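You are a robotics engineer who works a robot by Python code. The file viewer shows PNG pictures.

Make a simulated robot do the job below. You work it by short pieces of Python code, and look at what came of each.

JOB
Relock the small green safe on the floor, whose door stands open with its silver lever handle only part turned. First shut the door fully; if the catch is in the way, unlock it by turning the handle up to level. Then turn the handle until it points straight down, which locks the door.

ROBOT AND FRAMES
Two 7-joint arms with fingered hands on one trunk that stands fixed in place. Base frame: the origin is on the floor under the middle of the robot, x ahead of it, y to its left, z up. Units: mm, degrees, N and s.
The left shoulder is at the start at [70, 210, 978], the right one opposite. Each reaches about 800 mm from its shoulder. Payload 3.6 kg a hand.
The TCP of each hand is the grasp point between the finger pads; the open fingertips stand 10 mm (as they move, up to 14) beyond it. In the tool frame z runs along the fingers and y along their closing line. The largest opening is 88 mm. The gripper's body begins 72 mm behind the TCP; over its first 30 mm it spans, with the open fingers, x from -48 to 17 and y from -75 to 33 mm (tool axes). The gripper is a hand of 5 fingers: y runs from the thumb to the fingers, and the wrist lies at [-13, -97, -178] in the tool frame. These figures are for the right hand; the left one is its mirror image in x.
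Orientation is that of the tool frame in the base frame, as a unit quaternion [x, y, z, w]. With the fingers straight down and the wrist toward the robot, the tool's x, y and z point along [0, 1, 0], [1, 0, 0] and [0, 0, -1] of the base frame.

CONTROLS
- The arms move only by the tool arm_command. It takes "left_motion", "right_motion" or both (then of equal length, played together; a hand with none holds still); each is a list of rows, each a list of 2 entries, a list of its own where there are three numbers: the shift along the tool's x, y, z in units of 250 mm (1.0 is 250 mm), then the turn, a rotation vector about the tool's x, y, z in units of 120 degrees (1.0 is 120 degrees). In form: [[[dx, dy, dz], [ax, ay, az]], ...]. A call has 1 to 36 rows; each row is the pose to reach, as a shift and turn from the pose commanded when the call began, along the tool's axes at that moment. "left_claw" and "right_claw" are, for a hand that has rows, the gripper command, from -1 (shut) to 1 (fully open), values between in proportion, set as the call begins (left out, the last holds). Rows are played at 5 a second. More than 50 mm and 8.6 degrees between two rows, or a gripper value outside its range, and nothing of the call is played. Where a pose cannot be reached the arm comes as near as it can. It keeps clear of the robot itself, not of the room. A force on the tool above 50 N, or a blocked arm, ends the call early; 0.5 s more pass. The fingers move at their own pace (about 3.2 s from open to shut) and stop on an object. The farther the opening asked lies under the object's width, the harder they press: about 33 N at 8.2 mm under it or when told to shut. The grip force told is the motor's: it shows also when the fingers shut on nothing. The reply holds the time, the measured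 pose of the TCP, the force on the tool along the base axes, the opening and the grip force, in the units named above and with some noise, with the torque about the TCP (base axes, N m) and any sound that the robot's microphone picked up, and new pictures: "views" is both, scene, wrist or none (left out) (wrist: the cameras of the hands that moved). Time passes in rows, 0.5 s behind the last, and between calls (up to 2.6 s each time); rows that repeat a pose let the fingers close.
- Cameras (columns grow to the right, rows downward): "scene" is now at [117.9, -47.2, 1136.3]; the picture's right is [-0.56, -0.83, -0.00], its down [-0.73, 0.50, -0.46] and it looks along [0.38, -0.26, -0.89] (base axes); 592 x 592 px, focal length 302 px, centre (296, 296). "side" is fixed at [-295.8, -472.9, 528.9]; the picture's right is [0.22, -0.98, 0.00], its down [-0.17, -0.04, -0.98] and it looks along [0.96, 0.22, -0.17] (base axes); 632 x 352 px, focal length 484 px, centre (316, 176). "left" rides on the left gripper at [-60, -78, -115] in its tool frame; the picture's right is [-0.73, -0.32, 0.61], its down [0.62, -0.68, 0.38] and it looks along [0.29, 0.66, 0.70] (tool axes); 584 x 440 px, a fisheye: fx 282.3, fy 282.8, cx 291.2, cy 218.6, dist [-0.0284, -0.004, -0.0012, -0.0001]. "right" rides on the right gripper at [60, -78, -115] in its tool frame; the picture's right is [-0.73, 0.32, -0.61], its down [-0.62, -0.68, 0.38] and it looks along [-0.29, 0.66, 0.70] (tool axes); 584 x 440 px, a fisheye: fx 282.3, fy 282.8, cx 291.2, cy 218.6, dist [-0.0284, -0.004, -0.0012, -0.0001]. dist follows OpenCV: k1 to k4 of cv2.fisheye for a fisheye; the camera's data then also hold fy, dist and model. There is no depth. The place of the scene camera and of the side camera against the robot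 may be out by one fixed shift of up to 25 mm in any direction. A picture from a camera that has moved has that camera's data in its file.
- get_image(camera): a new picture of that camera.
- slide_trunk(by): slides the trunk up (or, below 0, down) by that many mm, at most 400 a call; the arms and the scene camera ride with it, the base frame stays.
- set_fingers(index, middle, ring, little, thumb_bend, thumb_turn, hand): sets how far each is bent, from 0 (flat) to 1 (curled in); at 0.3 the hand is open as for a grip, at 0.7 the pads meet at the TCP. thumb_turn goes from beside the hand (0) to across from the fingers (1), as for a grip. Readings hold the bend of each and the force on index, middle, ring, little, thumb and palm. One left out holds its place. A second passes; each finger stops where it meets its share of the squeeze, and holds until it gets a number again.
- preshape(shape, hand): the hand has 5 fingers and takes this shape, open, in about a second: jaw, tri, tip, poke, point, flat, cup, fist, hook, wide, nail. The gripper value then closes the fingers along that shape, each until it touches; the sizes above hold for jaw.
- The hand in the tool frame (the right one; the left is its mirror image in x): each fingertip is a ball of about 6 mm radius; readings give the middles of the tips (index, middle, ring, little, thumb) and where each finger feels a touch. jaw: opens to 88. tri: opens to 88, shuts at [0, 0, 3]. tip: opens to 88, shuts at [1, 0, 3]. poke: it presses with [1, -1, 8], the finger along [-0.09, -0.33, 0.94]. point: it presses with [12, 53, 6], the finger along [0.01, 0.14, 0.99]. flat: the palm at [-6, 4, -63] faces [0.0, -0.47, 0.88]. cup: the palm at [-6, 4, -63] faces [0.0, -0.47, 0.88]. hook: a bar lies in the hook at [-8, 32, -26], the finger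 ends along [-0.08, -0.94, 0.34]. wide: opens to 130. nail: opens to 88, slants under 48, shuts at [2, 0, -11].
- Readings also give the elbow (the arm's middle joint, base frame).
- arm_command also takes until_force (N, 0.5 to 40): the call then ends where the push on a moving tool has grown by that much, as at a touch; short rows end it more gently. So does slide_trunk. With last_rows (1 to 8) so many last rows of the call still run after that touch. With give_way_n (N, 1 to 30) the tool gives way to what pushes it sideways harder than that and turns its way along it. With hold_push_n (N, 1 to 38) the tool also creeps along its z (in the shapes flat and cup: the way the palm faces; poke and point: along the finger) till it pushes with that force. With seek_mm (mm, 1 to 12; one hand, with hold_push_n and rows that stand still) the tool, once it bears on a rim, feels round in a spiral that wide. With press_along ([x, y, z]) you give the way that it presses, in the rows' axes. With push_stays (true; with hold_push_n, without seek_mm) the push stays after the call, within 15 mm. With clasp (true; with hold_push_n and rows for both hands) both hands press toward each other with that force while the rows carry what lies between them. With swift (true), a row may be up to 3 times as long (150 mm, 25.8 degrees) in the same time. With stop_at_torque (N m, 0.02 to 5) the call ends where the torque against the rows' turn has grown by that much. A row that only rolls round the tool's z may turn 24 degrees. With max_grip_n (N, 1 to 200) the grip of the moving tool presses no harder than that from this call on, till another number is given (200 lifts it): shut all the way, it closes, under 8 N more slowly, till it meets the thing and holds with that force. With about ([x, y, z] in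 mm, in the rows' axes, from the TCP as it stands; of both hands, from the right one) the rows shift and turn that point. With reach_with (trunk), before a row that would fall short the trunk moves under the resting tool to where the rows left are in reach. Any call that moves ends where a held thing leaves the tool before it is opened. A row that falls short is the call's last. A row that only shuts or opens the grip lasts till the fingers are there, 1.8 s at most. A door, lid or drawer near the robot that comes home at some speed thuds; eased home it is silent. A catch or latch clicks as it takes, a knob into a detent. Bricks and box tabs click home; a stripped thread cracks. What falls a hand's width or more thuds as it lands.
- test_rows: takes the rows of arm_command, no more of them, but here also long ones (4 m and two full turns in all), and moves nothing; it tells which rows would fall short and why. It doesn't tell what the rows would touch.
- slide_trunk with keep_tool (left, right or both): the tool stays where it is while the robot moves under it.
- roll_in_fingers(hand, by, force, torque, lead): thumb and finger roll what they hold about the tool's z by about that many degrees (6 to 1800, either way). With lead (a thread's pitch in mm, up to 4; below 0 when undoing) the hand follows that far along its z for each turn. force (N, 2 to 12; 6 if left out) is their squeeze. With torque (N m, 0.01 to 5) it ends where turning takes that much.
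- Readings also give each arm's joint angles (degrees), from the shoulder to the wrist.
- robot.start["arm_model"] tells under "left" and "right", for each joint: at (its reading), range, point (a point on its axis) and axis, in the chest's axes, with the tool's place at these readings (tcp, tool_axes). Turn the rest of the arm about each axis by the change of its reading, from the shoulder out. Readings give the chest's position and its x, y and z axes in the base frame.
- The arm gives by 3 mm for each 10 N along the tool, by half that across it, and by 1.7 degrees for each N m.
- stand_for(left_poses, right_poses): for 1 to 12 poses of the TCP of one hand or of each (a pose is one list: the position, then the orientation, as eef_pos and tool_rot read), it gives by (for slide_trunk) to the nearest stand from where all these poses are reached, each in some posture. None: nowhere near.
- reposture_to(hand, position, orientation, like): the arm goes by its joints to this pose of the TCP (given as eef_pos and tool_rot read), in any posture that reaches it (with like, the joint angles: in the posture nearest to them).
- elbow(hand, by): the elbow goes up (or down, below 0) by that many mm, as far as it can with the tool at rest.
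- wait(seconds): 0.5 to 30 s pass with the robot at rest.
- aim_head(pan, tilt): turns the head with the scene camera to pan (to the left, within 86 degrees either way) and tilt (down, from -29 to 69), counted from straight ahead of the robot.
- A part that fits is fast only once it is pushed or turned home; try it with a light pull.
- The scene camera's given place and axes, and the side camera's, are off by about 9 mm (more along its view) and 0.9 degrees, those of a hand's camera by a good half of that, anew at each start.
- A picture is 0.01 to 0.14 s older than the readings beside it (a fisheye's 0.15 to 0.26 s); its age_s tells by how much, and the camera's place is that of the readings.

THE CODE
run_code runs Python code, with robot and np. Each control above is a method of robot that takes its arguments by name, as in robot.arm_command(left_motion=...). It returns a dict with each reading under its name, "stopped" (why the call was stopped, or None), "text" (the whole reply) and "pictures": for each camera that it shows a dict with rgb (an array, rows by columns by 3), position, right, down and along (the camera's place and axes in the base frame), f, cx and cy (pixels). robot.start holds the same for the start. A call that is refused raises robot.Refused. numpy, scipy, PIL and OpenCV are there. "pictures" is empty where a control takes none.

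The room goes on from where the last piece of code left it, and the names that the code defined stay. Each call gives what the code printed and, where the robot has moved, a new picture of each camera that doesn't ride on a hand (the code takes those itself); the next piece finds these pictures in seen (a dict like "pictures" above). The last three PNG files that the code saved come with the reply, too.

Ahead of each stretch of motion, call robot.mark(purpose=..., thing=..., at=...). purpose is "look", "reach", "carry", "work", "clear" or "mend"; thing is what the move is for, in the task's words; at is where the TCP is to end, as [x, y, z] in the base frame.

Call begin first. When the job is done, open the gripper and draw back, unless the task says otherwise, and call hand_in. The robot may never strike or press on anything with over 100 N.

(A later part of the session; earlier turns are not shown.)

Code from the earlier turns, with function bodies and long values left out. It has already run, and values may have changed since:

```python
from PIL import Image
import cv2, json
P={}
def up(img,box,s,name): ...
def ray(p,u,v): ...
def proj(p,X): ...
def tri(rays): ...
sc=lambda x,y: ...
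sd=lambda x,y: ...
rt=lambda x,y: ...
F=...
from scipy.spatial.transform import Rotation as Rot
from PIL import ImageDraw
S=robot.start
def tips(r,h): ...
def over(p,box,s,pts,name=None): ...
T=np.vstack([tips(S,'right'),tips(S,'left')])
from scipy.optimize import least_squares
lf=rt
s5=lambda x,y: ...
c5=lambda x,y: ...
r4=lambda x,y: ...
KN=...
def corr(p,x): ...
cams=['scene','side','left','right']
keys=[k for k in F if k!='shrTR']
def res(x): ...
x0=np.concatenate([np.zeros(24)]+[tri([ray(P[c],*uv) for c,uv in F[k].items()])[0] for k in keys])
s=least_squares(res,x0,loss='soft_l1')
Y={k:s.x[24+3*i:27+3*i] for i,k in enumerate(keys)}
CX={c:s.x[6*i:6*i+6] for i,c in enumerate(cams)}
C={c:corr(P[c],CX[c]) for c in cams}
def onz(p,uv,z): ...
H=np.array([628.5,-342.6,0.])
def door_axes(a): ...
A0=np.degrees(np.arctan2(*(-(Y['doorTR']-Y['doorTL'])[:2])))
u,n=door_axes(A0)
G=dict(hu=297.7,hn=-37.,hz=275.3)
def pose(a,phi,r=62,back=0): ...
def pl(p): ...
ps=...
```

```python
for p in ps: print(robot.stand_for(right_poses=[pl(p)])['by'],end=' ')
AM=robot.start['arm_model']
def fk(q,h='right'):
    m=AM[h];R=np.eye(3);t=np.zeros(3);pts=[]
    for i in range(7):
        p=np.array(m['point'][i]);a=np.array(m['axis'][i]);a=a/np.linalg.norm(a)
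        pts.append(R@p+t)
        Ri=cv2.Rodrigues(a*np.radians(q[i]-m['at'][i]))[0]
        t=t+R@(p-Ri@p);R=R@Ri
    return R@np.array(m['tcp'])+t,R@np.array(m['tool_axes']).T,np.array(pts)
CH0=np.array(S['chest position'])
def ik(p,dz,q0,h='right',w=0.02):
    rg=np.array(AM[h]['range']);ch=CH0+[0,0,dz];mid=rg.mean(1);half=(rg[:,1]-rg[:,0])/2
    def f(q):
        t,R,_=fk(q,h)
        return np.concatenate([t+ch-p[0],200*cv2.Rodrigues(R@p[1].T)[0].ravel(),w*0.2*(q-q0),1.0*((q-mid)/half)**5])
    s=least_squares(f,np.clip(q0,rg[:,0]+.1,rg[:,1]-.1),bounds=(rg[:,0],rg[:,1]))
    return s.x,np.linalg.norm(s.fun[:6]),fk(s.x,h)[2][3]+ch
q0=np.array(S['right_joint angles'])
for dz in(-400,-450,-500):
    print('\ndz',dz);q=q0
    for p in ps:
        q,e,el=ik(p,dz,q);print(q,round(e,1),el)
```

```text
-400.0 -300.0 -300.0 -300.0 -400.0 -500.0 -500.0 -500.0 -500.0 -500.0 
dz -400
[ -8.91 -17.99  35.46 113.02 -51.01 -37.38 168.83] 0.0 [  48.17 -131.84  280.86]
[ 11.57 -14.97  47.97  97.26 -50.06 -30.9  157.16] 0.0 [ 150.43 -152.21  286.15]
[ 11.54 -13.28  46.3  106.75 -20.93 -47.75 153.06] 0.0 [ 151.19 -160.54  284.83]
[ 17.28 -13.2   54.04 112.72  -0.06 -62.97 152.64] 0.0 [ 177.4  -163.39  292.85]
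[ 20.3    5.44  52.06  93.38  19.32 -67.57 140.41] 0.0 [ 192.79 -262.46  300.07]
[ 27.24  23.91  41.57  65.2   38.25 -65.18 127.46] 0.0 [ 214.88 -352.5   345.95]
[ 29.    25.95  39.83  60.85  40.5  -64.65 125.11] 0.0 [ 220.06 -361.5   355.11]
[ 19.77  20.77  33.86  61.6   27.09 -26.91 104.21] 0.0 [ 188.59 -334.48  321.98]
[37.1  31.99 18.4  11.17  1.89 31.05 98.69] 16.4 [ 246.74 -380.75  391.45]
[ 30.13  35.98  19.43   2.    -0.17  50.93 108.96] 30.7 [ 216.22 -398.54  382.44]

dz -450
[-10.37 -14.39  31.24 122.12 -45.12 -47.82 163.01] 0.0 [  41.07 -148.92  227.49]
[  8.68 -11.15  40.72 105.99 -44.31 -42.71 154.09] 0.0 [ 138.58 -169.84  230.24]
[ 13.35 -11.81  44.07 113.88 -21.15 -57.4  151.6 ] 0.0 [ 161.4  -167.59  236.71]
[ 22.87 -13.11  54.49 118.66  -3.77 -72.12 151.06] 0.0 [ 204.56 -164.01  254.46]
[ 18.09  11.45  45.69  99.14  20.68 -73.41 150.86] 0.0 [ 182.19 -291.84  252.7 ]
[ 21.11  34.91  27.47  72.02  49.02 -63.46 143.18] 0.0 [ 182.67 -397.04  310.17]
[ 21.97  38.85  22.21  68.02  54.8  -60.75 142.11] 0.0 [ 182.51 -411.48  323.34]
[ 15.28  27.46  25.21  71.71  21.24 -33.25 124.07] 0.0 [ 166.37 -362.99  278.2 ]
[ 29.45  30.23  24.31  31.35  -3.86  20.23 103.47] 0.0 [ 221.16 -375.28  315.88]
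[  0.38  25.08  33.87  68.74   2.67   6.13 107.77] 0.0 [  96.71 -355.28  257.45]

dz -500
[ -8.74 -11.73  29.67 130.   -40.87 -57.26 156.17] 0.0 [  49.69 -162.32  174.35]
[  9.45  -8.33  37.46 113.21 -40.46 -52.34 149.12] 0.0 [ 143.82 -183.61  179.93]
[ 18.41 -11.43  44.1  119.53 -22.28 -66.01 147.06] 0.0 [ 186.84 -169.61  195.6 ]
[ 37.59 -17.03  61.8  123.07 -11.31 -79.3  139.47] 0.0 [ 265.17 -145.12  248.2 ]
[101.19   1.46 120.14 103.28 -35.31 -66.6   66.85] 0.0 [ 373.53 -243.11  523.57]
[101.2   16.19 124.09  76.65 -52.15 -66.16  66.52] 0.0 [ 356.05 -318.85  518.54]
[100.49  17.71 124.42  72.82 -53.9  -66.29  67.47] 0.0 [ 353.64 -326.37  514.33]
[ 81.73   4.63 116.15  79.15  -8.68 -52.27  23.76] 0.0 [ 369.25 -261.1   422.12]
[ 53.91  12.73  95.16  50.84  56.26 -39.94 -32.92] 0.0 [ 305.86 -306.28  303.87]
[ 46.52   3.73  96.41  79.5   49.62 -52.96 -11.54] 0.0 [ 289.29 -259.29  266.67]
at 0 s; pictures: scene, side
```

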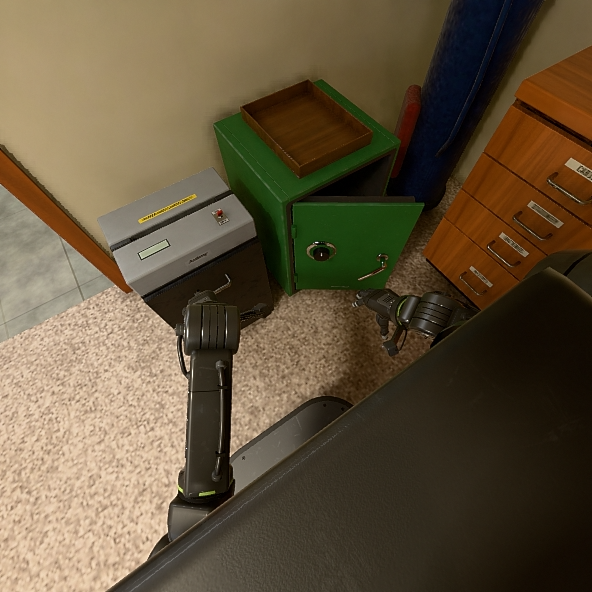

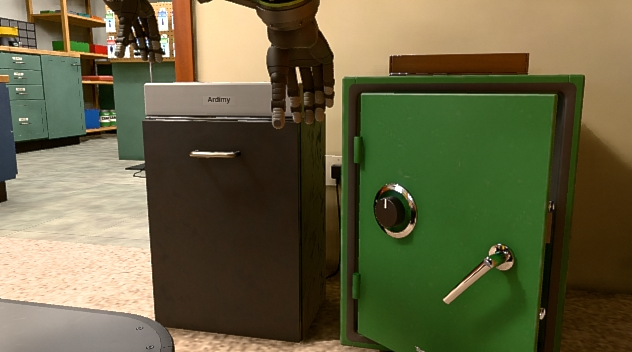

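```python
m=AM['right'];PT=np.array(m['point']);AX=np.array(m['axis']);AX/=np.linalg.norm(AX,axis=1)[:,None];AT=np.array(m['at']);RG=np.array(m['range'])
rod=lambda a,d:cv2.Rodrigues(np.array(a,float)*np.radians(d))[0]
RT0=np.array(m['tool_axes']).T; WT=RT0.T@(PT[5]-m['tcp'])
q4s=np.linspace(2,144,300);W4=np.array([PT[3]+rod(AX[3],q-AT[3])@(PT[5]-PT[3])-PT[1] for q in q4s]);D4=np.linalg.norm(W4,axis=1)
print(D4.max(),q4s[D4.argmax()],WT)
def dec(R,a1,a2,a3,at):
    # R=R(a1,t1)R(a2,t2)R(a3,t3)
    c=a1@R@a3;k=(a1@a2)*(a2@a3);A=a1@a3-k;B=a1@np.cross(a2,a3);h=np.hypot(A,B)
    if abs(c-k)>h:return []
    out=[]
    def ang(a,p,q):
        p=p-a*(a@p);q=q-a*(a@q);return np.degrees(np.arctan2(a@np.cross(p,q),p@q))
    for sg in(1,-1):
        t2=np.degrees(np.arctan2(B,A)+sg*np.arccos((c-k)/h));R2=rod(a2,t2)
        t1=ang(a1,R2@a3,R@a3);t3=-ang(a3,R2.T@a1,R.T@a1)
        out.append((np.array([t1,t2,t3])+at+180)%360-180)
    return out
def aik(p,dz,sw):
    sh=CH0+[0,0,dz]+PT[1];w=p[0]+p[1]@WT-sh;d=np.linalg.norm(w)
    if d>D4.max() or d<D4.min():return None
    i=D4.argmax();q4=np.interp(-d,-D4[i:],q4s[i:]);w0=PT[3]+rod(AX[3],q4-AT[3])@(PT[5]-PT[3])-PT[1];e0=PT[3]-PT[1]
    def fr(a,b):
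        a=a/np.linalg.norm(a);b=b-a*(a@b);b/=np.linalg.norm(b);return np.column_stack([a,b,np.cross(a,b)])
    Rs=rod(w/d,-sw)@fr(w,np.array([0,0,-1.]))@fr(w0,e0).T
    Rw=(Rs@rod(AX[3],q4-AT[3])).T@p[1]@RT0.T
    best=None
    for a in dec(Rs,*AX[:3],AT[:3]):
        for b in dec(Rw,*AX[4:],AT[4:]):
            if abs(b[0])>120: continue
            q=np.concatenate([a,[q4],b]);mg=np.minimum(q-RG[:,0],RG[:,1]-q).min()
            if best is None or mg>best[1]:best=(q,mg,sh+Rs@e0)
    return best
def pose(a,phi,r=62,back=0,al=0,be=0,deep=0):
    u,n=door_axes(a);hub=H+G['hu']*u+G['hn']*n+[0,0,G['hz']]
    p=np.radians(phi);l=-u*np.cos(p)-np.array([0,0,1])*np.sin(p)
    x=-l;z=n;y=np.cross(z,x)
    R=np.column_stack([x,y,z])@rod([1,0,0],al)@rod([0,1,0],-be)
    return hub+r*l+(deep-back)*R[:,2],R
p0=(np.array(S['right_eef_pos']),Rot.from_quat(S['right_tool_rot']).as_matrix())
for sw in range(0,100,10):print(sw,aik(p0,0,sw))
KP=[(A0,51,70),(A0,51,0),(A0,-2,0),(17,0,0),(-1,0,0),(-1,45,0),(-1,93,0)]
for dz in(-340,-370,-400,-440):
  for al in(-10,0,10):
    for be in(0,10,20,30):
        o=[]
        for a,phi,b in KP:
            p=pose(a,phi,58,b,al,be,5);c=[]
            for sw in range(-20,121,10):
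                r=aik(p,dz,sw)
                if r and (r[2][2]>340 or r[2][1]<-270):c.append((round(r[1]),sw))
            o.append(max(c) if c else (-99,0))
        if min(o)[0]>-5:print(dz,al,be,o)
```

```text
600.8930661050526 11.023411371237458 [ -12.57  -96.92 -177.83]
0 (array([-21.43, -24.66,  46.71, 121.05,  30.82, -67.15, -58.06]), np.float64(-1.6558872541233711), array([ -15.82, -101.85,  702.79]))
10 (array([-27.65, -18.42,  39.16, 121.05,  31.83, -62.52, -49.67]), np.float64(4.576500138944823), array([ -47.1 , -131.05,  704.43]))
20 (array([-32.81, -11.53,  32.55, 121.05,  32.08, -57.8 , -40.98]), np.float64(11.473578832539914), array([ -73.25, -164.6 ,  709.32]))
30 (array([-37.05,  -4.13,  26.71, 121.05,  31.45, -53.11, -31.8 ]), np.float64(18.86861781358033), array([ -93.48, -201.49,  717.29]))
40 (array([-40.51,   3.64,  21.42, 121.05,  29.79, -48.57, -21.93]), np.float64(22.94534462694257), array([-107.18, -240.59,  728.11]))
50 (array([-43.3 ,  11.68,  16.53, 121.05,  26.92, -44.34, -11.13]), np.float64(22.7004998027719), array([-113.93, -280.72,  741.46]))
60 (array([-45.46,  19.92,  11.85, 121.05,  22.66, -40.6 ,   0.83]), np.float64(20.535718497780863), array([-113.52, -320.66,  756.91]))
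70 (array([-47.01,  28.31,   7.22, 121.05,  16.91, -37.57,  14.11]), np.float64(18.993636366462624), array([-105.96, -359.18,  774.01]))
80 (array([-47.85,  36.78,   2.41, 121.05,   9.78, -35.51,  28.67]), np.float64(18.148043792360966), array([ -91.5 , -395.13,  792.24]))
90 (array([-47.8 ,  45.29,  -2.89, 121.05,   1.71, -34.61,  44.1 ]), np.float64(18.19555626425958), array([ -70.55, -427.41,  811.03]))
-400 -10 10 [(-2, 20), (4, 10), (34, 120), (56, 110), (46, 110), (41, 30), (22, 120)]
-400 -10 20 [(2, 120), (10, 120), (37, 120), (61, 110), (25, 120), (39, 60), (37, 40)]
-400 0 10 [(9, 50), (10, 60), (33, 90), (53, 110), (48, 110), (54, 40), (15, 120)]
-400 0 20 [(10, 30), (15, 20), (36, 120), (62, 110), (29, 120), (51, 110), (35, 120)]
-400 10 20 [(19, 90), (22, 20), (33, 80), (58, 120), (25, 120), (42, 90), (25, 120)]
-440 -10 0 [(-4, 20), (0, 30), (29, 120), (37, 100), (50, 100), (40, 10), (29, 120)]
-440 -10 10 [(-3, 20), (7, 10), (30, 120), (52, 100), (45, 110), (34, 30), (43, 60)]
-440 -10 20 [(1, 120), (6, 120), (32, 120), (52, 100), (32, 120), (36, 60), (44, 0)]
-440 0 0 [(5, 40), (9, 40), (27, 120), (48, 110), (62, 100), (57, 110), (25, 120)]
-440 0 10 [(5, 20), (5, 60), (28, 120), (43, 110), (54, 110), (47, 40), (41, 120)]
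-440 0 20 [(9, 20), (15, 10), (31, 120), (57, 110), (37, 120), (56, 110), (49, 30)]
-440 10 10 [(15, 70), (16, 70), (29, 120), (52, 110), (54, 110), (56, 110), (33, 120)]
-440 10 20 [(21, 30), (25, 20), (31, 120), (51, 70), (39, 110), (52, 100), (43, 120)]
at 0 s; pictures: none, as the robot has not moved
```

```python
for al,be in((6,20),):
  for a,phi,b in KP+[(-1,90,90)]:
    p=pose(a,phi,58,b,al,be,5);print(a,phi,b,p[0],p[0]+p[1]@WT)
    for sw in (20,40,60,80,100):
        r=aik(p,-400,sw)
        if r:print('   ',sw,r[0].round(),round(r[1]),r[2].round())
for uv in[(0,370),(70,455),(110,540),(135,620),(125,700),(88,790)]: print(onz(C['right'],rt(*uv),250))
def cur(r,h='right'): return np.array(r[h+'_eef_pos'],float),Rot.from_quat(r[h+'_tool_rot']).as_matrix()
def rows(p0,pp):
    return [[list(map(float,p0[1].T@(p[0]-p0[0])/250)),list(map(float,np.degrees(Rot.from_matrix(p0[1].T@p[1]).as_rotvec())/120))] for p in pp]
def interp(a,b,n,ease=True):
    rv=Rot.from_matrix(a[1].T@b[1]).as_rotvec();o=[]
    for i in range(1,n+1):
        t=i/n
        if ease:t=0.5*t+0.5*(3*t*t-2*t**3)
        o.append((a[0]+(b[0]-a[0])*t,a[1]@Rot.from_rotvec(rv*t).as_matrix()))
    return o
pre=pose(A0,51.4,58,75,6,20,5);preU=(pre[0]+[0,0,400],pre[1])
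print(np.degrees(Rot.from_matrix(p0[1].T@pre[1]).magnitude()))
l0=cur(S,'left');l1=(np.array([410,170,660.]),l0[1])
path=interp(p0,preU,22)
for p in path[::3]:
    r=aik(p,0,70);print(p[0],p[0]+p[1]@WT,r[0].round(),r[2].round())
rr=rows(p0,path);lr=rows(l0,interp(l0,l1,22))
print(robot.test_rows(right_motion=rr,left_motion=lr)['text'])
```

```text
34.75417199191694 51 70 [ 388.49 -517.05  243.48] [ 257.29 -389.34  330.96]
    20 [-18.   6.  32. 118. -11. -54. 147.] 25 [   1. -257.  282.]
    40 [-26.  21.  23. 118. -14. -57. 168.] 4 [ -29. -330.  312.]
    60 [ -32.   37.   15.  118.  -14.  -62. -172.] 0 [ -34. -399.  358.]
    80 [ -37.   53.    7.  118.  -13.  -66. -153.] 15 [ -15. -458.  415.]
    100 [ -38.   70.   -2.  118.  -10.  -69. -135.] 12 [  27. -498.  476.]
34.75417199191694 51 0 [ 453.87 -537.58  229.21] [ 322.68 -409.86  316.68]
    20 [ -8.  13.  26. 104. -15. -53. 153.] 19 [  56. -294.  282.]
    40 [-14.  28.  16. 104. -14. -57. 172.] 0 [  34. -360.  311.]
    60 [ -17.   43.    5.  104.  -12.  -60. -170.] 2 [  33. -420.  356.]
    80 [ -16.   58.   -9.  104.   -8.  -63. -152.] 18 [  52. -469.  411.]
    100 [  -3.   72.  -34.  104.   -4.  -65. -134.] 16 [  89. -498.  470.]
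34.75417199191694 -2 0 [ 466.24 -519.75  277.87] [ 288.38 -459.29  354.59]
    20 [ -8.  14.  38. 108.  35. -52. 160.] 12 [  50. -304.  285.]
    40 [ 162.  153. -151.  108.   34.  -43.  178.] -6 [  14. -365.  317.]
    60 [ -26.   42.   21.  108.   28.  -34. -159.] 13 [  -2. -423.  367.]
    80 [ -33.   57.   15.  108.   13.  -28. -129.] 33 [   5. -471.  428.]
    100 [-41.  72.   9. 108.  -8. -27. -93.] 25 [  34. -504.  492.]
17 0 0 [ 528.   -560.74  275.79] [ 340.97 -554.8   354.26]
    20 [  6.  27.  38.  81.  58. -58. 130.] 23 [ 119. -368.  318.]
    40 [  -2.   38.   26.   81. -111.   46.  -42.] 35 [  87. -410.  344.]
    60 [  -9.   50.   15.   81. -101.   34.  -37.] 47 [  69. -450.  385.]
    80 [-12.  63.   3.  81. -88.  20. -35.] 54 [  69. -483.  435.]
    100 [ -8.  75. -16.  81. -55.   8. -52.] 58 [  86. -505.  489.]
-1 0 0 [ 600.33 -581.12  275.79] [ 420.62 -633.27  354.26]
    20 [ 38.  43.  18.  30.  78. -65.  94.] 16 [ 226. -425.  421.]
    40 [ 36.  47.  -0.  30.  97. -59.  94.] 22 [ 217. -436.  429.]
    60 [ 38.  52. -21.  30. 117. -54.  93.] 27 [ 212. -447.  441.]
    80 [ 42.  57. -44.  30. -41.  50. -91.] 28 [ 211. -455.  455.]
    100 [ 50.  59. -70.  30. -18.  48. -97.] 28 [ 215. -460.  471.]
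-1 45 0 [ 600.63 -598.26  233.43] [ 419.7  -580.58  323.57]
    20 [ 25.  35.  23.  49.  54. -40.  79.] 41 [ 198. -394.  366.]
    40 [  22.   42.    7.   49. -114.   33.  -94.] 47 [ 182. -419.  381.]
    60 [  23.   50.  -12.   49. -100.   25.  -89.] 47 [ 175. -442.  404.]
    80 [ 28.  58. -35.  49. -82.  16. -89.] 47 [ 176. -460.  432.]
    100 [  40.   63.  -64.   49.  -48.    9. -105.] 47 [ 186. -471.  462.]
-1 93 0 [ 601.42 -643.45  215.65] [ 419.44 -565.69  260.48]
    20 [ 29.  33.  20.  32. -53.   8. 143.] 29 [ 217. -386.  372.]
    40 [28. 38.  1. 32. 15.  5. 95.] 30 [ 209. -401.  380.]
    60 [ 29.  44. -19.  32.  67.   9.  61.] 30 [ 205. -415.  392.]
    80 [ 33.  48. -41.  32.  91.  15.  56.] 30 [ 207. -427.  407.]
    100 [ 40.  52. -66.  32. 108.  21.  59.] 30 [ 215. -434.  423.]
-1 90 90 [ 517.42 -650.63  246.37] [ 335.48 -575.33  295.38]
    20 [  8.  28.  38.  66.  51. -20.  42.] 51 [ 128. -371.  321.]
    40 [  1.  37.  24.  66.  38. -12.  72.] 60 [ 102. -405.  342.]
    60 [ -3.  47.  10.  66. -10.  -8. 138.] 34 [  88. -440.  373.]
    80 [  -4.   58.   -6.   66.  -45.  -14. -169.] 3 [  89. -469.  412.]
    100 [   4.   68.  -30.   66.  -51.  -23. -146.] 26 [ 104. -490.  453.]
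[217.76  -9.11 250.  ]
[ 221.49 -101.15  250.  ]
[ 202.44 -160.27  250.  ]
[ 175.31 -202.43  250.  ]
[ 129.49 -222.29  250.  ]
[  59.53 -226.87  250.  ]
154.321644477829
[ 265.33 -321.24  494.36] [ 163.27 -335.58  669.16] [-47.  27.   9. 121.  19. -36.  15.] [-109. -355.  774.]
[ 278.54 -342.95  511.11] [ 155.27 -358.36  671.56] [-48.  24.  16. 120.  26. -31.  21.] [-119. -340.  773.]
[ 296.07 -371.75  533.32] [ 148.29 -377.93  672.25] [-49.  21.  20. 118.  27. -24.  38.] [-123. -332.  771.]
[ 316.06 -404.61  558.66] [ 149.57 -387.27  673.37] [-48.  22.  22. 117.   9. -20.  79.] [-121. -334.  771.]
[ 336.66 -438.47  584.78] [ 164.79 -387.11  679.64] [-47.  25.  20. 118. -17. -26. 131.] [-111. -351.  772.]
[ 356.04 -470.31  609.34] [ 192.96 -384.08  693.87] [-44.  32.  16. 119. -24. -41. 164.] [ -88. -380.  776.]
[ 372.33 -497.09  629.99] [ 225.96 -384.11  713.58] [ -40.   39.   14.  119.  -20.  -55. -176.] [ -58. -409.  781.]
[ 383.7  -515.76  644.39] [ 252.85 -387.55  731.65] [ -36.   44.   12.  119.  -14.  -64. -163.] [ -32. -429.  786.]
left hand would fall short: row 5, 6, 7, 8, 9, 10, 11, 12, 13, 14, 15, 16, 17, 18, 19, 20, 21, 22 (row 5: the arm would meet the robot's body; short by 8.0 mm and 0.0 degrees; another posture of the arm reaches the last pose; with reach_with the robot looks for a place from which the rows are in reach)
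left fingertips at the last pose, as now bent (base frame): [[459.0, 165.0, 658.0], [460.0, 179.0, 657.0], [460.0, 193.0, 660.0], [458.0, 206.0, 676.0], [360.0, 170.0, 659.0]]
right fingertips at the last pose, as now bent (base frame): [[367.0, -552.0, 619.0], [369.0, -544.0, 608.0], [366.0, -534.0, 598.0], [353.0, -520.0, 593.0], [402.0, -479.0, 677.0]]
at 0 s; pictures: scene, side
```

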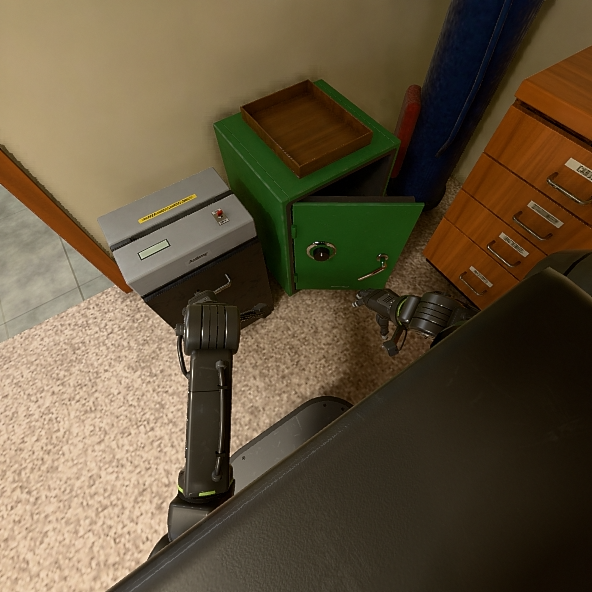

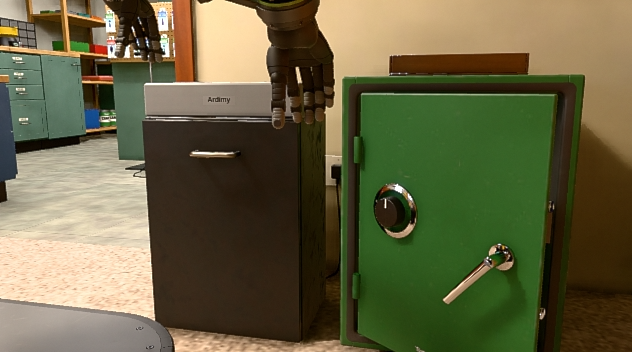

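```python
def pose(a,phi,r=62,back=0,al=0,be=0,deep=0,sg=1):
    u,n=door_axes(a);hub=H+G['hu']*u+G['hn']*n+[0,0,G['hz']]
    p=np.radians(phi);l=-u*np.cos(p)-np.array([0,0,1])*np.sin(p)
    x=-l*sg;z=n;y=np.cross(z,x)
    R=np.column_stack([x,y,z])@rod([1,0,0],al)@rod([0,1,0],-be*sg)
    return hub+r*l+(deep-back)*R[:,2],R
KP2=[(A0,51,60),(A0,51,0),(A0,25,0),(A0,-2,0),(26,0,0),(17,0,0),(8,0,0),(-1,0,0),(-1,22,0),(-1,45,0),(-1,60,0),(-1,75,0),(-1,85,0),(-1,93,0)]
def clear(e):
    dh=max(0,np.hypot(max(e[0]-100,0),max(-e[1]-110,0))-120);return np.hypot(dh,max(0,e[2]-250))-55
def evalu(dz,al,be,sg,show=False):
    prev=None
    for a,phi,b in KP2:
        p=pose(a,phi,55,b,al,be,5,sg);st=[]
        for sw in range(0,121,10):
            r=aik(p,dz,sw)
            if not r:continue
            s=min(r[1],clear(r[2])/2)
            if prev is None: st.append((s,r[0],[(sw,r)]));continue
            c=[(min(s,x[0]),r[0],x[2]+[(sw,r)]) for x in prev if np.abs(x[1]-r[0]).max()<45 and abs(x[2][-1][0]-sw)<=20]
            if c:st.append(max(c,key=lambda x:x[0]))
        prev=st
        if not st:return -99
    b=max(prev,key=lambda x:x[0])
    if show:
        for k,(sw,r) in zip(KP2,b[2]):print(k,sw,r[0].round(),r[2].round())
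    return round(b[0])
for sg in(1,-1):
  for dz in(-400,-440,-480):
    print(sg,dz,{al:[evalu(dz,al,be,sg) for be in(0,10,20,30)] for al in((0,10,20) if sg>0 else (10,25,40))})
for tgt in([480,100,680],[470,60,700],[480,170,700],[470,-28,700],[440,100,760]):
    print(tgt,robot.test_rows(left_motion=rows(l0,interp(l0,(np.array(tgt,float),l0[1]@rod([1,0,0],-25)),22)))['text'][:230])
```

```text
1 -400 {0: [-99, -3, 9, -99], 10: [-99, -99, 8, -99], 20: [-99, -99, -99, -99]}
1 -440 {0: [-24, -3, 6, -99], 10: [-99, -7, 9, -99], 20: [-99, -99, 8, -99]}
1 -480 {0: [-99, -3, 1, -2], 10: [-19, 0, 7, 11], 20: [-99, -7, 10, -99]}
-1 -400 {10: [-99, -99, -99, -99], 25: [-99, -99, -99, -99], 40: [-99, -99, -99, -99]}
-1 -440 {10: [-99, -99, -99, -99], 25: [-99, -99, -99, -99], 40: [-99, 22, -99, -99]}
-1 -480 {10: [-99, -99, -99, -99], 25: [-99, -99, -99, -99], 40: [19, 17, -99, -99]}
[480, 100, 680] every row is in reach
left fingertips at the last pose, as now bent (base frame): [[525.0, 95.0, 699.0], [526.0, 109.0, 698.0], [525.0, 123.0, 701.0], [516.0, 136.0, 715.0], [435.0, 100.0, 658.0]]
[470, 60, 700] every row is in reach
left fingertips at the last pose, as now bent (base frame): [[515.0, 55.0, 719.0], [516.0, 69.0, 719.0], [515.0, 83.0, 721.0], [506.0, 96.0, 735.0], [425.0, 60.0, 678.0]]
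[480, 170, 700] every row is in reach
left fingertips at the last pose, as now bent (base frame): [[525.0, 165.0, 719.0], [526.0, 179.0, 718.0], [525.0, 193.0, 721.0], [516.0, 206.0, 735.0], [435.0, 170.0, 678.0]]
[470, -28, 700] every row is in reach
left fingertips at the last pose, as now bent (base frame): [[515.0, -33.0, 719.0], [516.0, -19.0, 719.0], [515.0, -5.0, 721.0], [506.0, 8.0, 735.0], [425.0, -28.0, 678.0]]
[440, 100, 760] every row is in reach
left fingertips at the last pose, as now bent (base frame): [[485.0, 95.0, 779.0], [486.0, 109.0, 778.0], [485.0, 123.0, 781.0], [476.0, 136.0, 795.0], [395.0, 100.0, 738.0]]
at 0 s; pictures: scene, side
```

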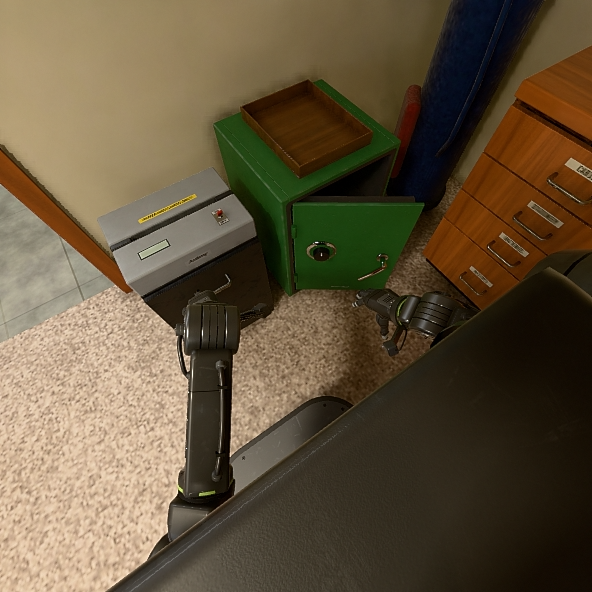

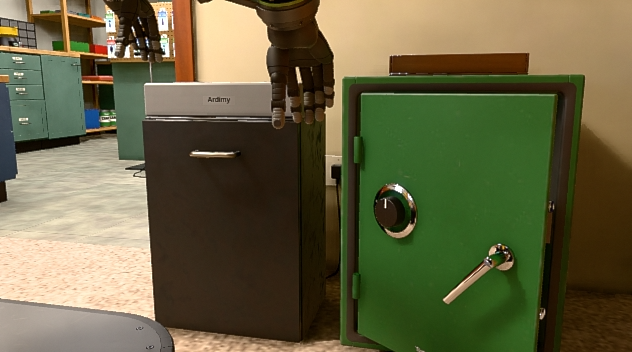

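```python
evalu(-400,0,20,1,True)
for al,be in((0,15),(0,20),(5,20),(8,23),(0,25)):
    pre=pose(A0,51.4,55,70,al,be,5)
    path=interp(p0,(pre[0]+[0,0,400],pre[1]),6)
    for a,phi,b in KP2[1:]+[(-1,90,50),(-1,90,110)]:
        p=pose(a,phi,55,b,al,be,5);path.append((p[0]+[0,0,400],p[1]))
    print(al,be,robot.test_rows(right_motion=rows(p0,path))['text'][:330])
```

```text
(np.float64(34.75417199191694), 51, 60) 30 [-18.  17.  24. 118. -14. -66. 162.] [   5. -312.  295.]
(np.float64(34.75417199191694), 51, 0) 20 [ -6.  15.  24. 104. -17. -62. 156.] [  68. -301.  283.]
(np.float64(34.75417199191694), 25, 0) 20 [ -6.  16.  31. 108.   8. -62. 160.] [  64. -308.  286.]
(np.float64(34.75417199191694), -2, 0) 20 [ -7.  16.  39. 108.  35. -61. 163.] [  59. -314.  288.]
(26, 0, 0) 10 [  5.  17.  44.  96.  41. -68. 143.] [ 114. -320.  293.]
(17, 0, 0) 10 [ 12.  24.  43.  81.  48. -70. 131.] [ 148. -355.  317.]
(8, 0, 0) 10 [ 22.  32.  38.  62.  55. -71. 118.] [ 186. -389.  355.]
(-1, 0, 0) 0 [ 44.  39.  34.  28.  53. -71.  97.] [ 245. -417.  430.]
(-1, 22, 0) 0 [ 34.  31.  38.  47.  41. -63.  92.] [ 232. -385.  382.]
(-1, 45, 0) 0 [ 30.  26.  38.  53.  31. -48.  82.] [ 223. -363.  358.]
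(-1, 60, 0) 0 [ 28.  24.  38.  53.  26. -36.  74.] [ 219. -354.  350.]
(-1, 75, 0) 0 [ 28.  24.  37.  49.  25. -22.  63.] [ 219. -351.  348.]
(-1, 85, 0) 0 [ 29.  24.  37.  44.  33. -12.  47.] [ 222. -353.  351.]
(-1, 93, 0) 10 [28. 28. 28. 38. 77. -2.  7.] [ 219. -367.  358.]
0 15 every row is in reach
right fingertips at the last pose, as now bent (base frame): [[499.0, -690.0, 654.0], [496.0, -691.0, 640.0], [490.0, -691.0, 628.0], [471.0, -689.0, 619.0], [495.0, -591.0, 649.0]]
0 20 every row is in reach
right fingertips at the last pose, as now bent (base frame): [[502.0, -690.0, 662.0], [498.0, -691.0, 649.0], [491.0, -691.0, 637.0], [471.0, -689.0, 630.0], [498.0, -591.0, 658.0]]
5 20 every row is in reach
right fingertips at the last pose, as now bent (base frame): [[507.0, -698.0, 663.0], [503.0, -699.0, 649.0], [496.0, -700.0, 637.0], [476.0, -700.0, 630.0], [494.0, -600.0, 658.0]]
8 23 right hand would fall short: row 10 (row 10: joint 1, 5 at its end (1 is at the shoulder); short by 13.0 mm and 100.0 degrees; another posture of the arm reaches the last pose; with reach_with the robot looks for a place from which the rows are in reach)
right fingertips at the last pose, as now bent (base frame): [[512.0, -702.
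0 25 right hand would fall short: row 13 (row 13: the arm is stretched; short by 4.0 mm and 1.0 degrees; another posture of the arm reaches the last pose; with reach_with the robot looks for a place from which the rows are in reach)
right fingertips at the last pose, as now bent (base frame): [[506.0, -690.0, 671.0], [501.0, -691.0,
at 0 s; pictures: scene, side
```

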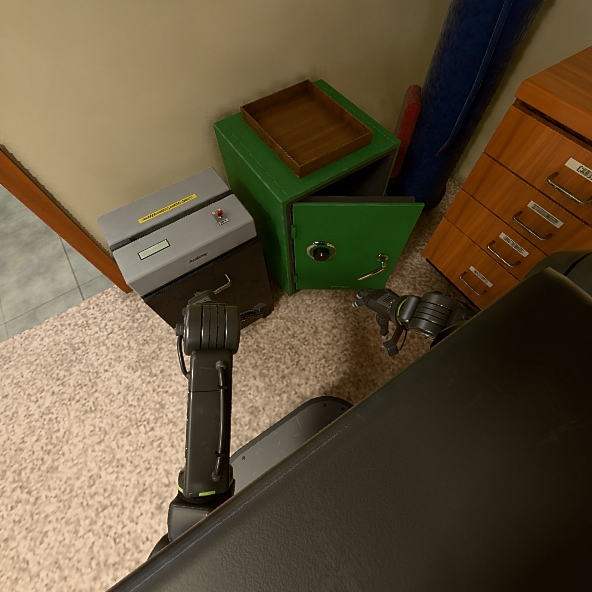

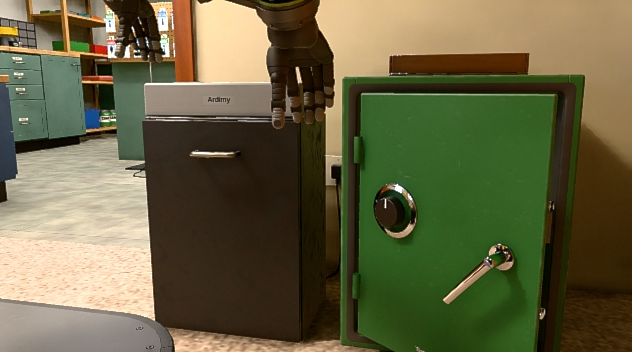

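```python
AL,BE,RR,DEEP=0,17,55,5
pre=pose(A0,51.4,RR,70,AL,BE,DEEP)
def show(r,h='right'):
    print('stopped:',r['stopped'],'t',r.get('time_s'))
    for k in['eef_pos','tool_rot','wrist_force','torque','finger_gap','finger_force','finger forces','joint angles','elbow']:print('  ',k,r.get(h+'_'+k))
    print('   chest',r.get('chest position'))
robot.mark(purpose='reach',thing='silver lever handle',at=pre[0].round().tolist())
r=robot.elbow(hand='left',by=90);show(r,'left')
p0=cur(r)
rr=rows(p0,interp(p0,(pre[0]+[0,0,400],pre[1]),24))
print(robot.test_rows(right_motion=rr)['text'])
r=robot.arm_command(right_motion=rr,right_claw=0.3,views='wrist');print(r['text'])
W1=r['pictures']['right'];R1=r
up(W1['rgb'],(0,0,584,440),2,'c.png')
```

```text
stopped: None t 0.5
   eef_pos [408.9, -27.9, 578.5]
   tool_rot [0.707, 0.708, 0.0, -0.002]
   wrist_force [0.2, -0.1, -0.5]
   torque [-0.04, 0.01, 0.02]
   finger_gap 88.1
   finger_force 0.1
   finger forces [0.0, 0.1, 0.1, 0.1, 0.1, 0.0]
   joint angles [-1.8, -8.1, -37.8, 108.2, -28.6, -80.5, 32.7]
   elbow [85.4, 150.3, 679.4]
   chest [1.1, -1.4, 977.6]
every row is in reach
right fingertips at the last pose, as now bent (base frame): [[369.0, -547.0, 621.0], [371.0, -538.0, 610.0], [370.0, -528.0, 600.0], [358.0, -512.0, 595.0], [413.0, -479.0, 679.0]]
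time_s: 6.5
left_eef_pos: [409.3, -28.8, 578.2]
left_tool_rot: [0.707, 0.708, 0.0, -0.002]
left_wrist_force: [0.3, 0.5, -0.3]
left_torque: [-0.01, 0.01, 0.04]
left_finger_gap: 88.1
left_finger_force: 0.1
left_shape: jaw
left_bend: [0.3, 0.3, 0.3, 0.3, 0.3, 0.97]
left_finger forces: [0.0, 0.0, 0.0, 0.1, 0.1, 0.0]
left_fingertips: [[-5.8, 49.1, 1.8], [8.7, 49.9, 3.1], [22.4, 50.2, 0.6], [36.1, 47.4, -15.3], [-0.6, -50.0, 0.9]]
left_joint angles: [-1.8, -8.1, -37.9, 108.1, -28.6, -80.5, 32.8]
left_elbow: [85.4, 150.3, 679.4]
right_eef_pos: [390.8, -511.5, 648.2]
right_tool_rot: [0.665, -0.412, 0.617, -0.085]
right_wrist_force: [-0.5, 0.2, 0.2]
right_torque: [-0.03, 0.0, 0.01]
right_finger_gap: 58.1
right_finger_force: 0.1
right_shape: jaw
right_bend: [0.44, 0.44, 0.44, 0.44, 0.43, 0.99]
right_finger forces: [0.1, 0.1, 0.1, 0.0, 0.0, 0.1]
right_fingertips: [[4.8, 34.3, 3.5], [-8.8, 34.1, 3.0], [-23.2, 35.1, -0.1], [-34.5, 37.2, -10.6], [-0.1, -35.2, 2.5]]
right_joint angles: [-9.0, -4.9, 36.2, 119.4, -20.0, -56.8, 140.4]
right_elbow: [44.3, -198.0, 670.7]
right joints allow a turn about the tool's z of: [60.0, -240.0]
trunk travel left (down, up): [-514.0, 426.0]
chest position: [2.0, -0.8, 979.0]
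chest axes: [[1.0, 0.0, -0.0011], [0.0, 1.0, 0.001], [0.0011, -0.001, 1.0]]
head pan, tilt: [-34.2, 62.4]
at 6 s; pictures: scene, side, c.png
```

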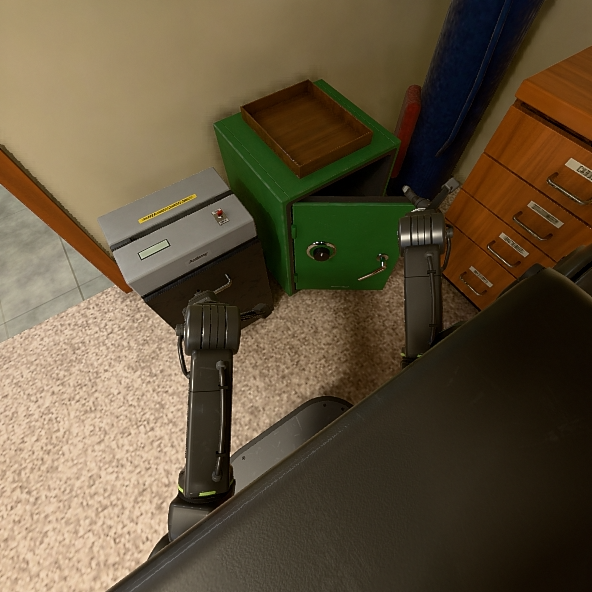

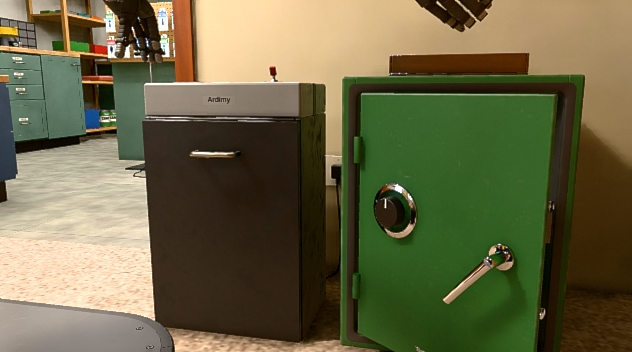

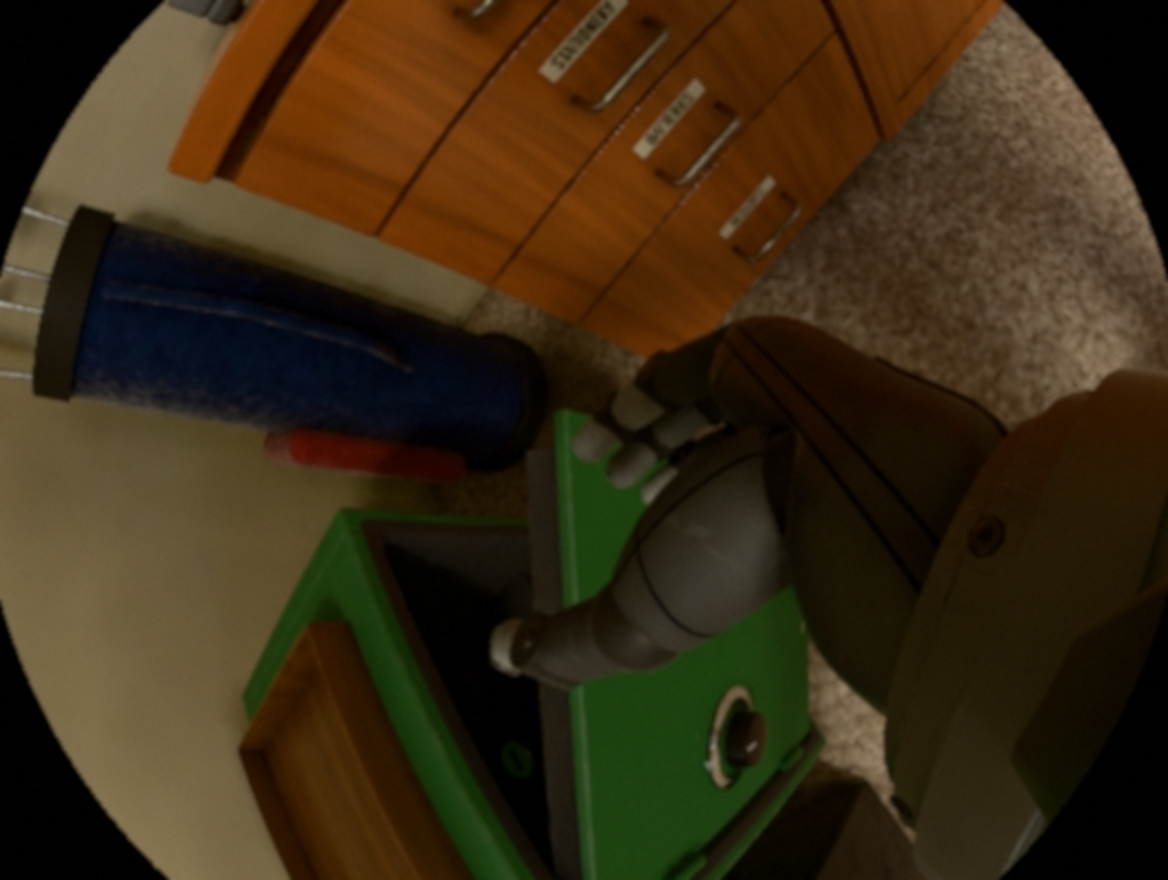

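```python
def track(q,path,dz,h='right'):
    out=[];ch=CH0+[0,0,dz];q=np.array(q,float)
    for p in path:
        for it in range(4):
            def f(q):
                t,R,_=fk(q,h);return np.concatenate([t+ch-p[0],200*cv2.Rodrigues(R@p[1].T)[0].ravel()])
            e=f(q);J=np.column_stack([(f(q+np.eye(7)[i]*.01)-e)/.01 for i in range(7)])
            q=q-J.T@np.linalg.solve(J@J.T+1e-3*np.eye(6),e)
        out.append((q.copy(),fk(q,h)[2][3]+ch))
    return out
o=track(S['right_joint angles'],interp(p0,(pre[0]+[0,0,400],pre[1]),24),0);print('check',o[-1])
kp=[(A0,51.4,70)]+KP2[1:]+[(-1,90,50),(-1,90,110)]
full=[]
for a,b in zip(kp[:-1],kp[1:]):
    for t in (.25,.5,.75,1):
        k=np.array(a)*(1-t)+np.array(b)*t;full.append(pose(k[0],k[1],RR,k[2],AL,BE,DEEP))
for sw in(25,32):
    r_=aik(pre,-400,sw);print(sw,r_)
    for k,(q,e) in zip(kp[1:],track(r_[0],full,-400)[3::4]):print(np.round(k),q.round(),e.round(),round(clear(e)))
M=np.diag([1,-1,1]);l0=cur(R1,'left');lm=(M@l0[0],M@l0[1]@np.diag([-1,1,1]))
for sw in(-10,30,40,50,60):print(sw,aik(lm,-400,sw))
W1c=dict(W1)
Rt0=Rot.from_quat(S['right_tool_rot']).as_matrix()
def wcorr(p,r):
    R=Rot.from_quat(r['right_tool_rot']).as_matrix()@Rt0.T
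    return corr(p,np.concatenate([R@CX['right'][:3],R@CX['right'][3:]]))
over(wcorr(W1,R1),(100,180,450,440),4,[Y[k] for k in keys],'a.png');print(keys)
```

```text
check (array([ 14.96, -24.64,  62.69, 118.9 , -13.04, -47.5 , 101.55]), array([ 158.47, -106.1 ,  701.67]))
25 (array([-18.55,  11.96,  24.55, 118.9 , -19.69, -63.82, 162.17]), np.float64(9.833634650648605), array([   1.15, -286.  ,  287.53]))
[35. 51.  0.] [ -7.  16.  22. 104. -20. -61. 163.] [  64. -306.  285.] 29
[35. 25.  0.] [ -6.  15.  30. 108.   4. -61. 164.] [  64. -305.  285.] 28
[35. -2.  0.] [ -6.  15.  38. 109.  31. -61. 166.] [  64. -306.  285.] 28
[26  0  0] [ -3.  24.  36.  98.  42. -60. 156.] [  82. -350.  304.] 76
[17  0  0] [  4.  32.  33.  83.  54. -60. 142.] [ 113. -385.  328.] 118
[8 0 0] [ 16.  38.  28.  65.  64. -62. 126.] [ 158. -408.  359.] 159
[-1  0  0] [ 36.  42.  20.  36.  68. -66. 106.] [ 223. -422.  414.] 216
[-1 22  0] [ 26.  40.  17.  50.  59. -52. 104.] [ 197. -413.  383.] 183
[-1 45  0] [ 21.  38.  13.  54.  46. -36. 102.] [ 183. -405.  367.] 165
[-1 60  0] [ 20.  37.  11.  53.  34. -25. 101.] [ 182. -398.  361.] 157
[-1 75  0] [ 22.  34.  14.  48.  18. -13.  99.] [ 191. -387.  356.] 147
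[-1 85  0] [25. 31. 18. 42.  8. -4. 95.] [ 204. -377.  356.] 143
[-1 93  0] [28. 30. 23. 35.  1.  5. 89.] [ 218. -373.  362.] 147
[-1 90 50] [12. 30. 25. 59.  6. -8. 95.] [ 149. -374.  329.] 113
[ -1  90 110] [ -2.  30.  30.  75.  10. -13.  97.] [  85. -378.  320.] 109
32 (array([-20.92,  17.38,  21.37, 118.9 , -19.09, -65.86, 168.58]), np.float64(3.416686916401261), array([  -7.39, -312.36,  297.95]))
[35. 51.  0.] [ -9.  21.  18. 104. -19. -63. 169.] [  56. -330.  294.] 54
[35. 25.  0.] [ -9.  20.  26. 108.   5. -61. 170.] [  53. -327.  293.] 51
[35. -2.  0.] [ -9.  19.  35. 109.  31. -58. 172.] [  48. -327.  294.] 51
[26  0  0] [ -6.  28.  33.  98.  44. -56. 161.] [  67. -370.  315.] 99
[17  0  0] [  1.  36.  29.  83.  58. -55. 146.] [ 100. -402.  339.] 139
[8 0 0] [ 13.  41.  23.  65.  69. -58. 128.] [ 149. -420.  366.] 171
[-1  0  0] [ 35.  43.  15.  36.  74. -64. 106.] [ 219. -427.  417.] 220
[-1 22  0] [ 25.  42.  12.  50.  64. -50. 106.] [ 192. -421.  388.] 191
[-1 45  0] [ 21.  41.   8.  54.  49. -34. 105.] [ 178. -415.  374.] 176
[-1 60  0] [ 20.  39.   7.  53.  34. -24. 106.] [ 178. -407.  367.] 165
[-1 75  0] [ 22.  35.  11.  48.  16. -13. 105.] [ 189. -391.  359.] 151
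[-1 85  0] [ 25.  32.  17.  42.   3.  -4. 101.] [ 203. -379.  357.] 144
[-1 93  0] [29. 29. 24. 35. -5.  5. 94.] [ 219. -372.  361.] 146
[-1 90 50] [ 11.  31.  24.  59.   2.  -8. 101.] [ 148. -377.  331.] 116
[ -1  90 110] [ -3.  32.  29.  75.   6. -13. 103.] [  82. -383.  323.] 115
-10 (array([  51.71,  -45.37,  -19.46,  113.48,  -52.47, -134.67,   -5.66]), np.float64(-53.66694472066115), array([251.33,  14.84, 470.19]))
30 (array([  68.59,  -16.18,  -34.21,  113.48,   10.72, -147.97,   46.16]), np.float64(-66.9681472198582), array([ 349.42, -109.07,  494.66]))
40 (array([  73.57,   -9.61,  -38.87,  113.48,   28.16, -145.1 ,   60.79]), np.float64(-64.10384663403738), array([ 364.18, -140.98,  515.26]))
50 (array([  79.01,   -3.49,  -44.03,  113.48,   42.52, -140.14,   72.28]), np.float64(-59.14100302696946), array([ 373.94, -171.33,  540.65]))
60 (array([ -95.03,  177.91,  130.26,  113.48,   53.83, -133.76,   80.63]), np.float64(-52.76103382014696), array([ 378.4 , -199.18,  570.06]))
['bodyTL', 'bodyTR', 'bodyBL', 'doorTL', 'doorTR', 'doorBL', 'hingeU', 'hingeL', 'rose', 'hub', 'tip', 'dial', 'dialring', 'logo', 'shrBR', 'shrBL']
at 6 s; pictures: a.png
```

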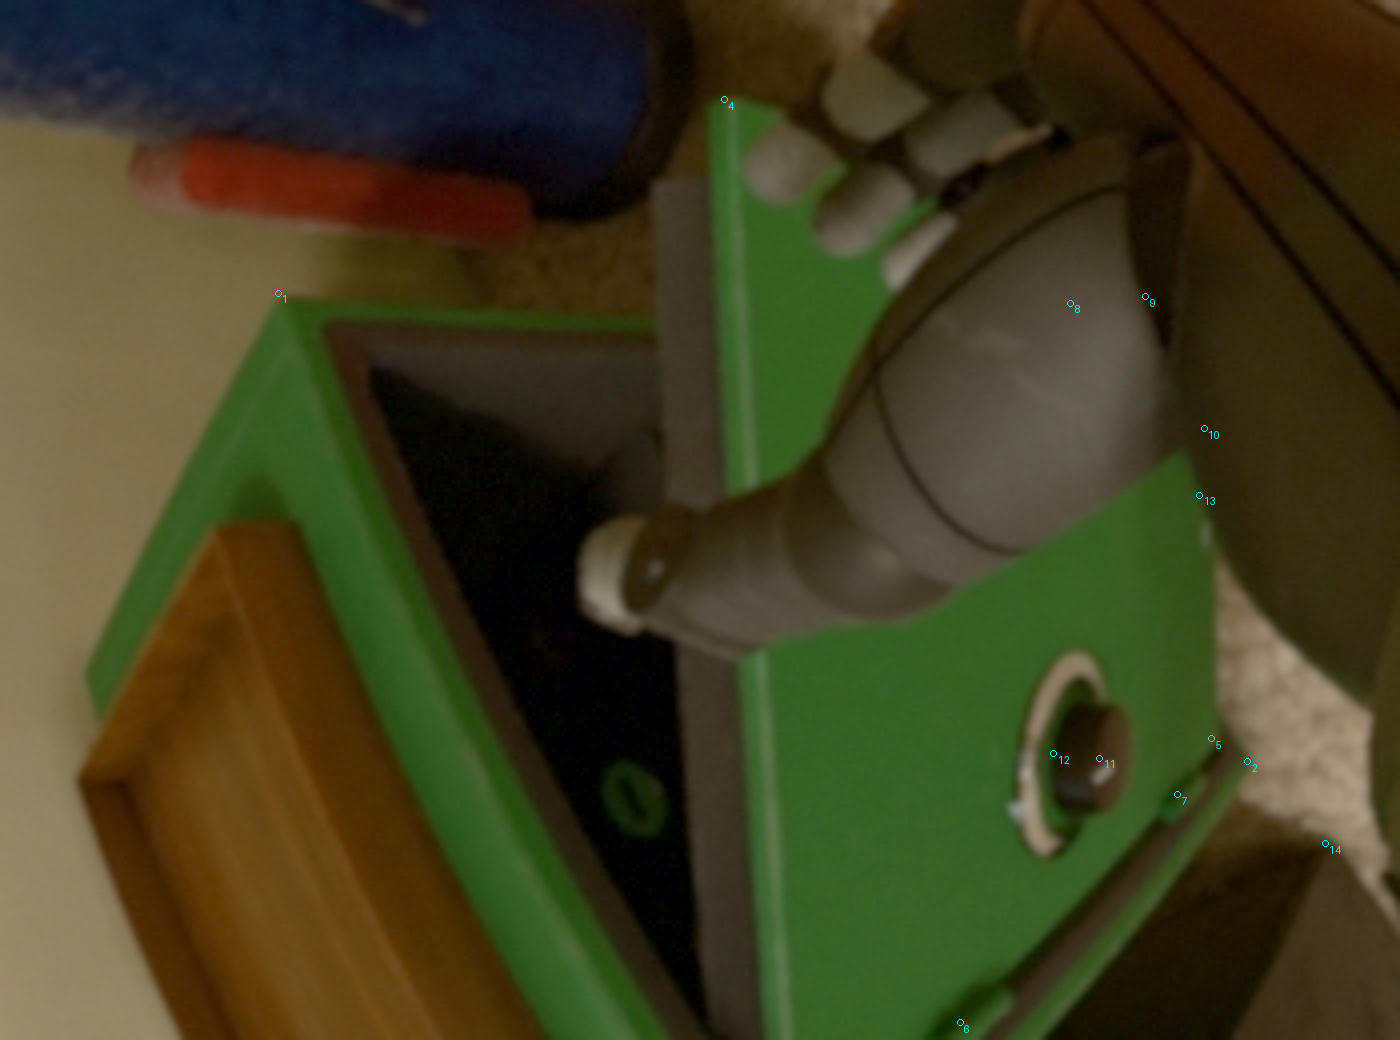

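```python
for sw in(-10,40,50):print(sw,aik(lm,0,sw))
ql=aik(lm,0,45)[0]*[1,1,-1,1,-1,1,-1];print(ql,fk(ql,'left')[0]+CH0,fk(ql,'left')[2][3]+CH0)
assert np.linalg.norm(fk(ql,'left')[0]+CH0-l0[0])<10
qr=aik(pre,-400,30)[0];print(qr)
r=robot.reposture_to(hand='left',position=R1['left_eef_pos'],orientation=R1['left_tool_rot'],like=[float(v) for v in ql]);show(r,'left')
r=robot.reposture_to(hand='right',position=[float(v) for v in pre[0]+[0,0,400]],orientation=pl(pre)[3:],like=[float(v) for v in qr]);show(r)
```

```text
-10 (array([ -2.14,  -8.92, -37.44, 107.87, -29.1 , -80.32,  32.14]), np.float64(0.682090917160366), array([  82.6 , -145.48,  677.02]))
40 (array([ 29.3 ,  14.47, -70.97, 107.87,  -2.47, -91.91,  71.52]), np.float64(-10.907283609710774), array([ 227.71, -260.5 ,  717.83]))
50 (array([ 37.22,  16.5 , -79.24, 107.87,   3.44, -91.84,  79.78]), np.float64(-10.838609065481563), array([ 257.82, -270.18,  740.82]))
[ 33.21  15.62  75.06 107.87  -0.48 -91.98 -75.65] [306.99 662.9  733.42] [234.57 319.83 740.75]
Traceback (most recent call last):
  File "code13", line 4, in <module>
    assert np.linalg.norm(fk(ql,'left')[0]+CH0-l0[0])<10
           ^^^^^^^^^^^^^^^^^^^^^^^^^^^^^^^^^^^^^^^^^^^^^
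AssertionError
at 6 s; pictures: none, as the robot has not moved
```

```python
l1=(np.array([440,0,620.]),l0[1]@rod([1,0,0],-22))
lm=(M@l1[0],M@l1[1]@np.diag([-1,1,1]))
ql,mg,el=aik(lm,0,58);print(ql,mg,fk(ql,'left')[0]+CH0,fk(ql,'left')[2][3]+CH0)
assert np.linalg.norm(fk(ql,'left')[0]+CH0-l1[0])<10 and mg>3
qr=aik(pre,-400,30)[0];print(qr)
r=robot.reposture_to(hand='left',position=pl(l1)[:3],orientation=pl(l1)[3:],like=[float(v) for v in ql]);show(r,'left')
r=robot.reposture_to(hand='right',position=[float(v) for v in pre[0]+[0,0,400]],orientation=pl(pre)[3:],like=[float(v) for v in qr]);show(r)
print(tips(r,'left'))
```

```text
[ 41.01  23.07 -87.99 115.04 -17.   -91.46  87.62] -10.455946730922136 [439.92  -0.79 620.01] [264.1  303.42 756.59]
Traceback (most recent call last):
  File "code14", line 5, in <module>
    assert np.linalg.norm(fk(ql,'left')[0]+CH0-l1[0])<10 and mg>3
           ^^^^^^^^^^^^^^^^^^^^^^^^^^^^^^^^^^^^^^^^^^^^^^^^^^^^^^
AssertionError
at 6 s; pictures: none, as the robot has not moved
```

```python
qL=np.array(R1['left_joint angles'])
for dq in([0,30,0,0,0,10,0],[0,35,0,0,0,10,0],[5,30,0,0,0,10,0],[10,30,0,0,0,10,0],[-5,35,0,0,0,10,0]):
    q=qL+dq;t,R,pts=fk(q,'left');e=pts[3]+CH0-[0,0,400]
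    print(q,t+CH0,R[:,2],'wrist',pts[5]+CH0,'elbow',e,clear(M@e))
```

```text
[ -1.8  21.9 -37.9 108.1 -28.6 -70.5  32.8] [430.42 172.19 516.63] [ 0.15  0.42 -0.89] wrist [309.75 121.38 671.56] elbow [ 84.57 307.78 285.51] 30.503064852632676
[ -1.8  26.9 -37.9 108.1 -28.6 -70.5  32.8] [430.37 211.52 515.02] [ 0.15  0.5  -0.85] wrist [309.55 147.73 664.95] elbow [ 84.87 332.81 295.11] 57.269811948907645
[  3.2  21.9 -37.9 108.1 -28.6 -70.5  32.8] [469.22 172.24 549.75] [ 0.22  0.42 -0.88] wrist [335.51 121.41 693.58] elbow [109.95 307.78 287.85] 31.72788633189053
[  8.2  21.9 -37.9 108.1 -28.6 -70.5  32.8] [504.99 172.29 586.13] [ 0.3   0.42 -0.86] wrist [359.26 121.44 717.76] elbow [135.04 307.79 292.39] 36.30492439316734
[ -6.8  26.9 -37.9 108.1 -28.6 -70.5  32.8] [388.69 211.48 485.41] [ 0.07  0.5  -0.86] wrist [281.39 147.7  645.31] elbow [ 60.21 332.81 294.93] 57.19809419291873
at 6 s; pictures: none, as the robot has not moved
```

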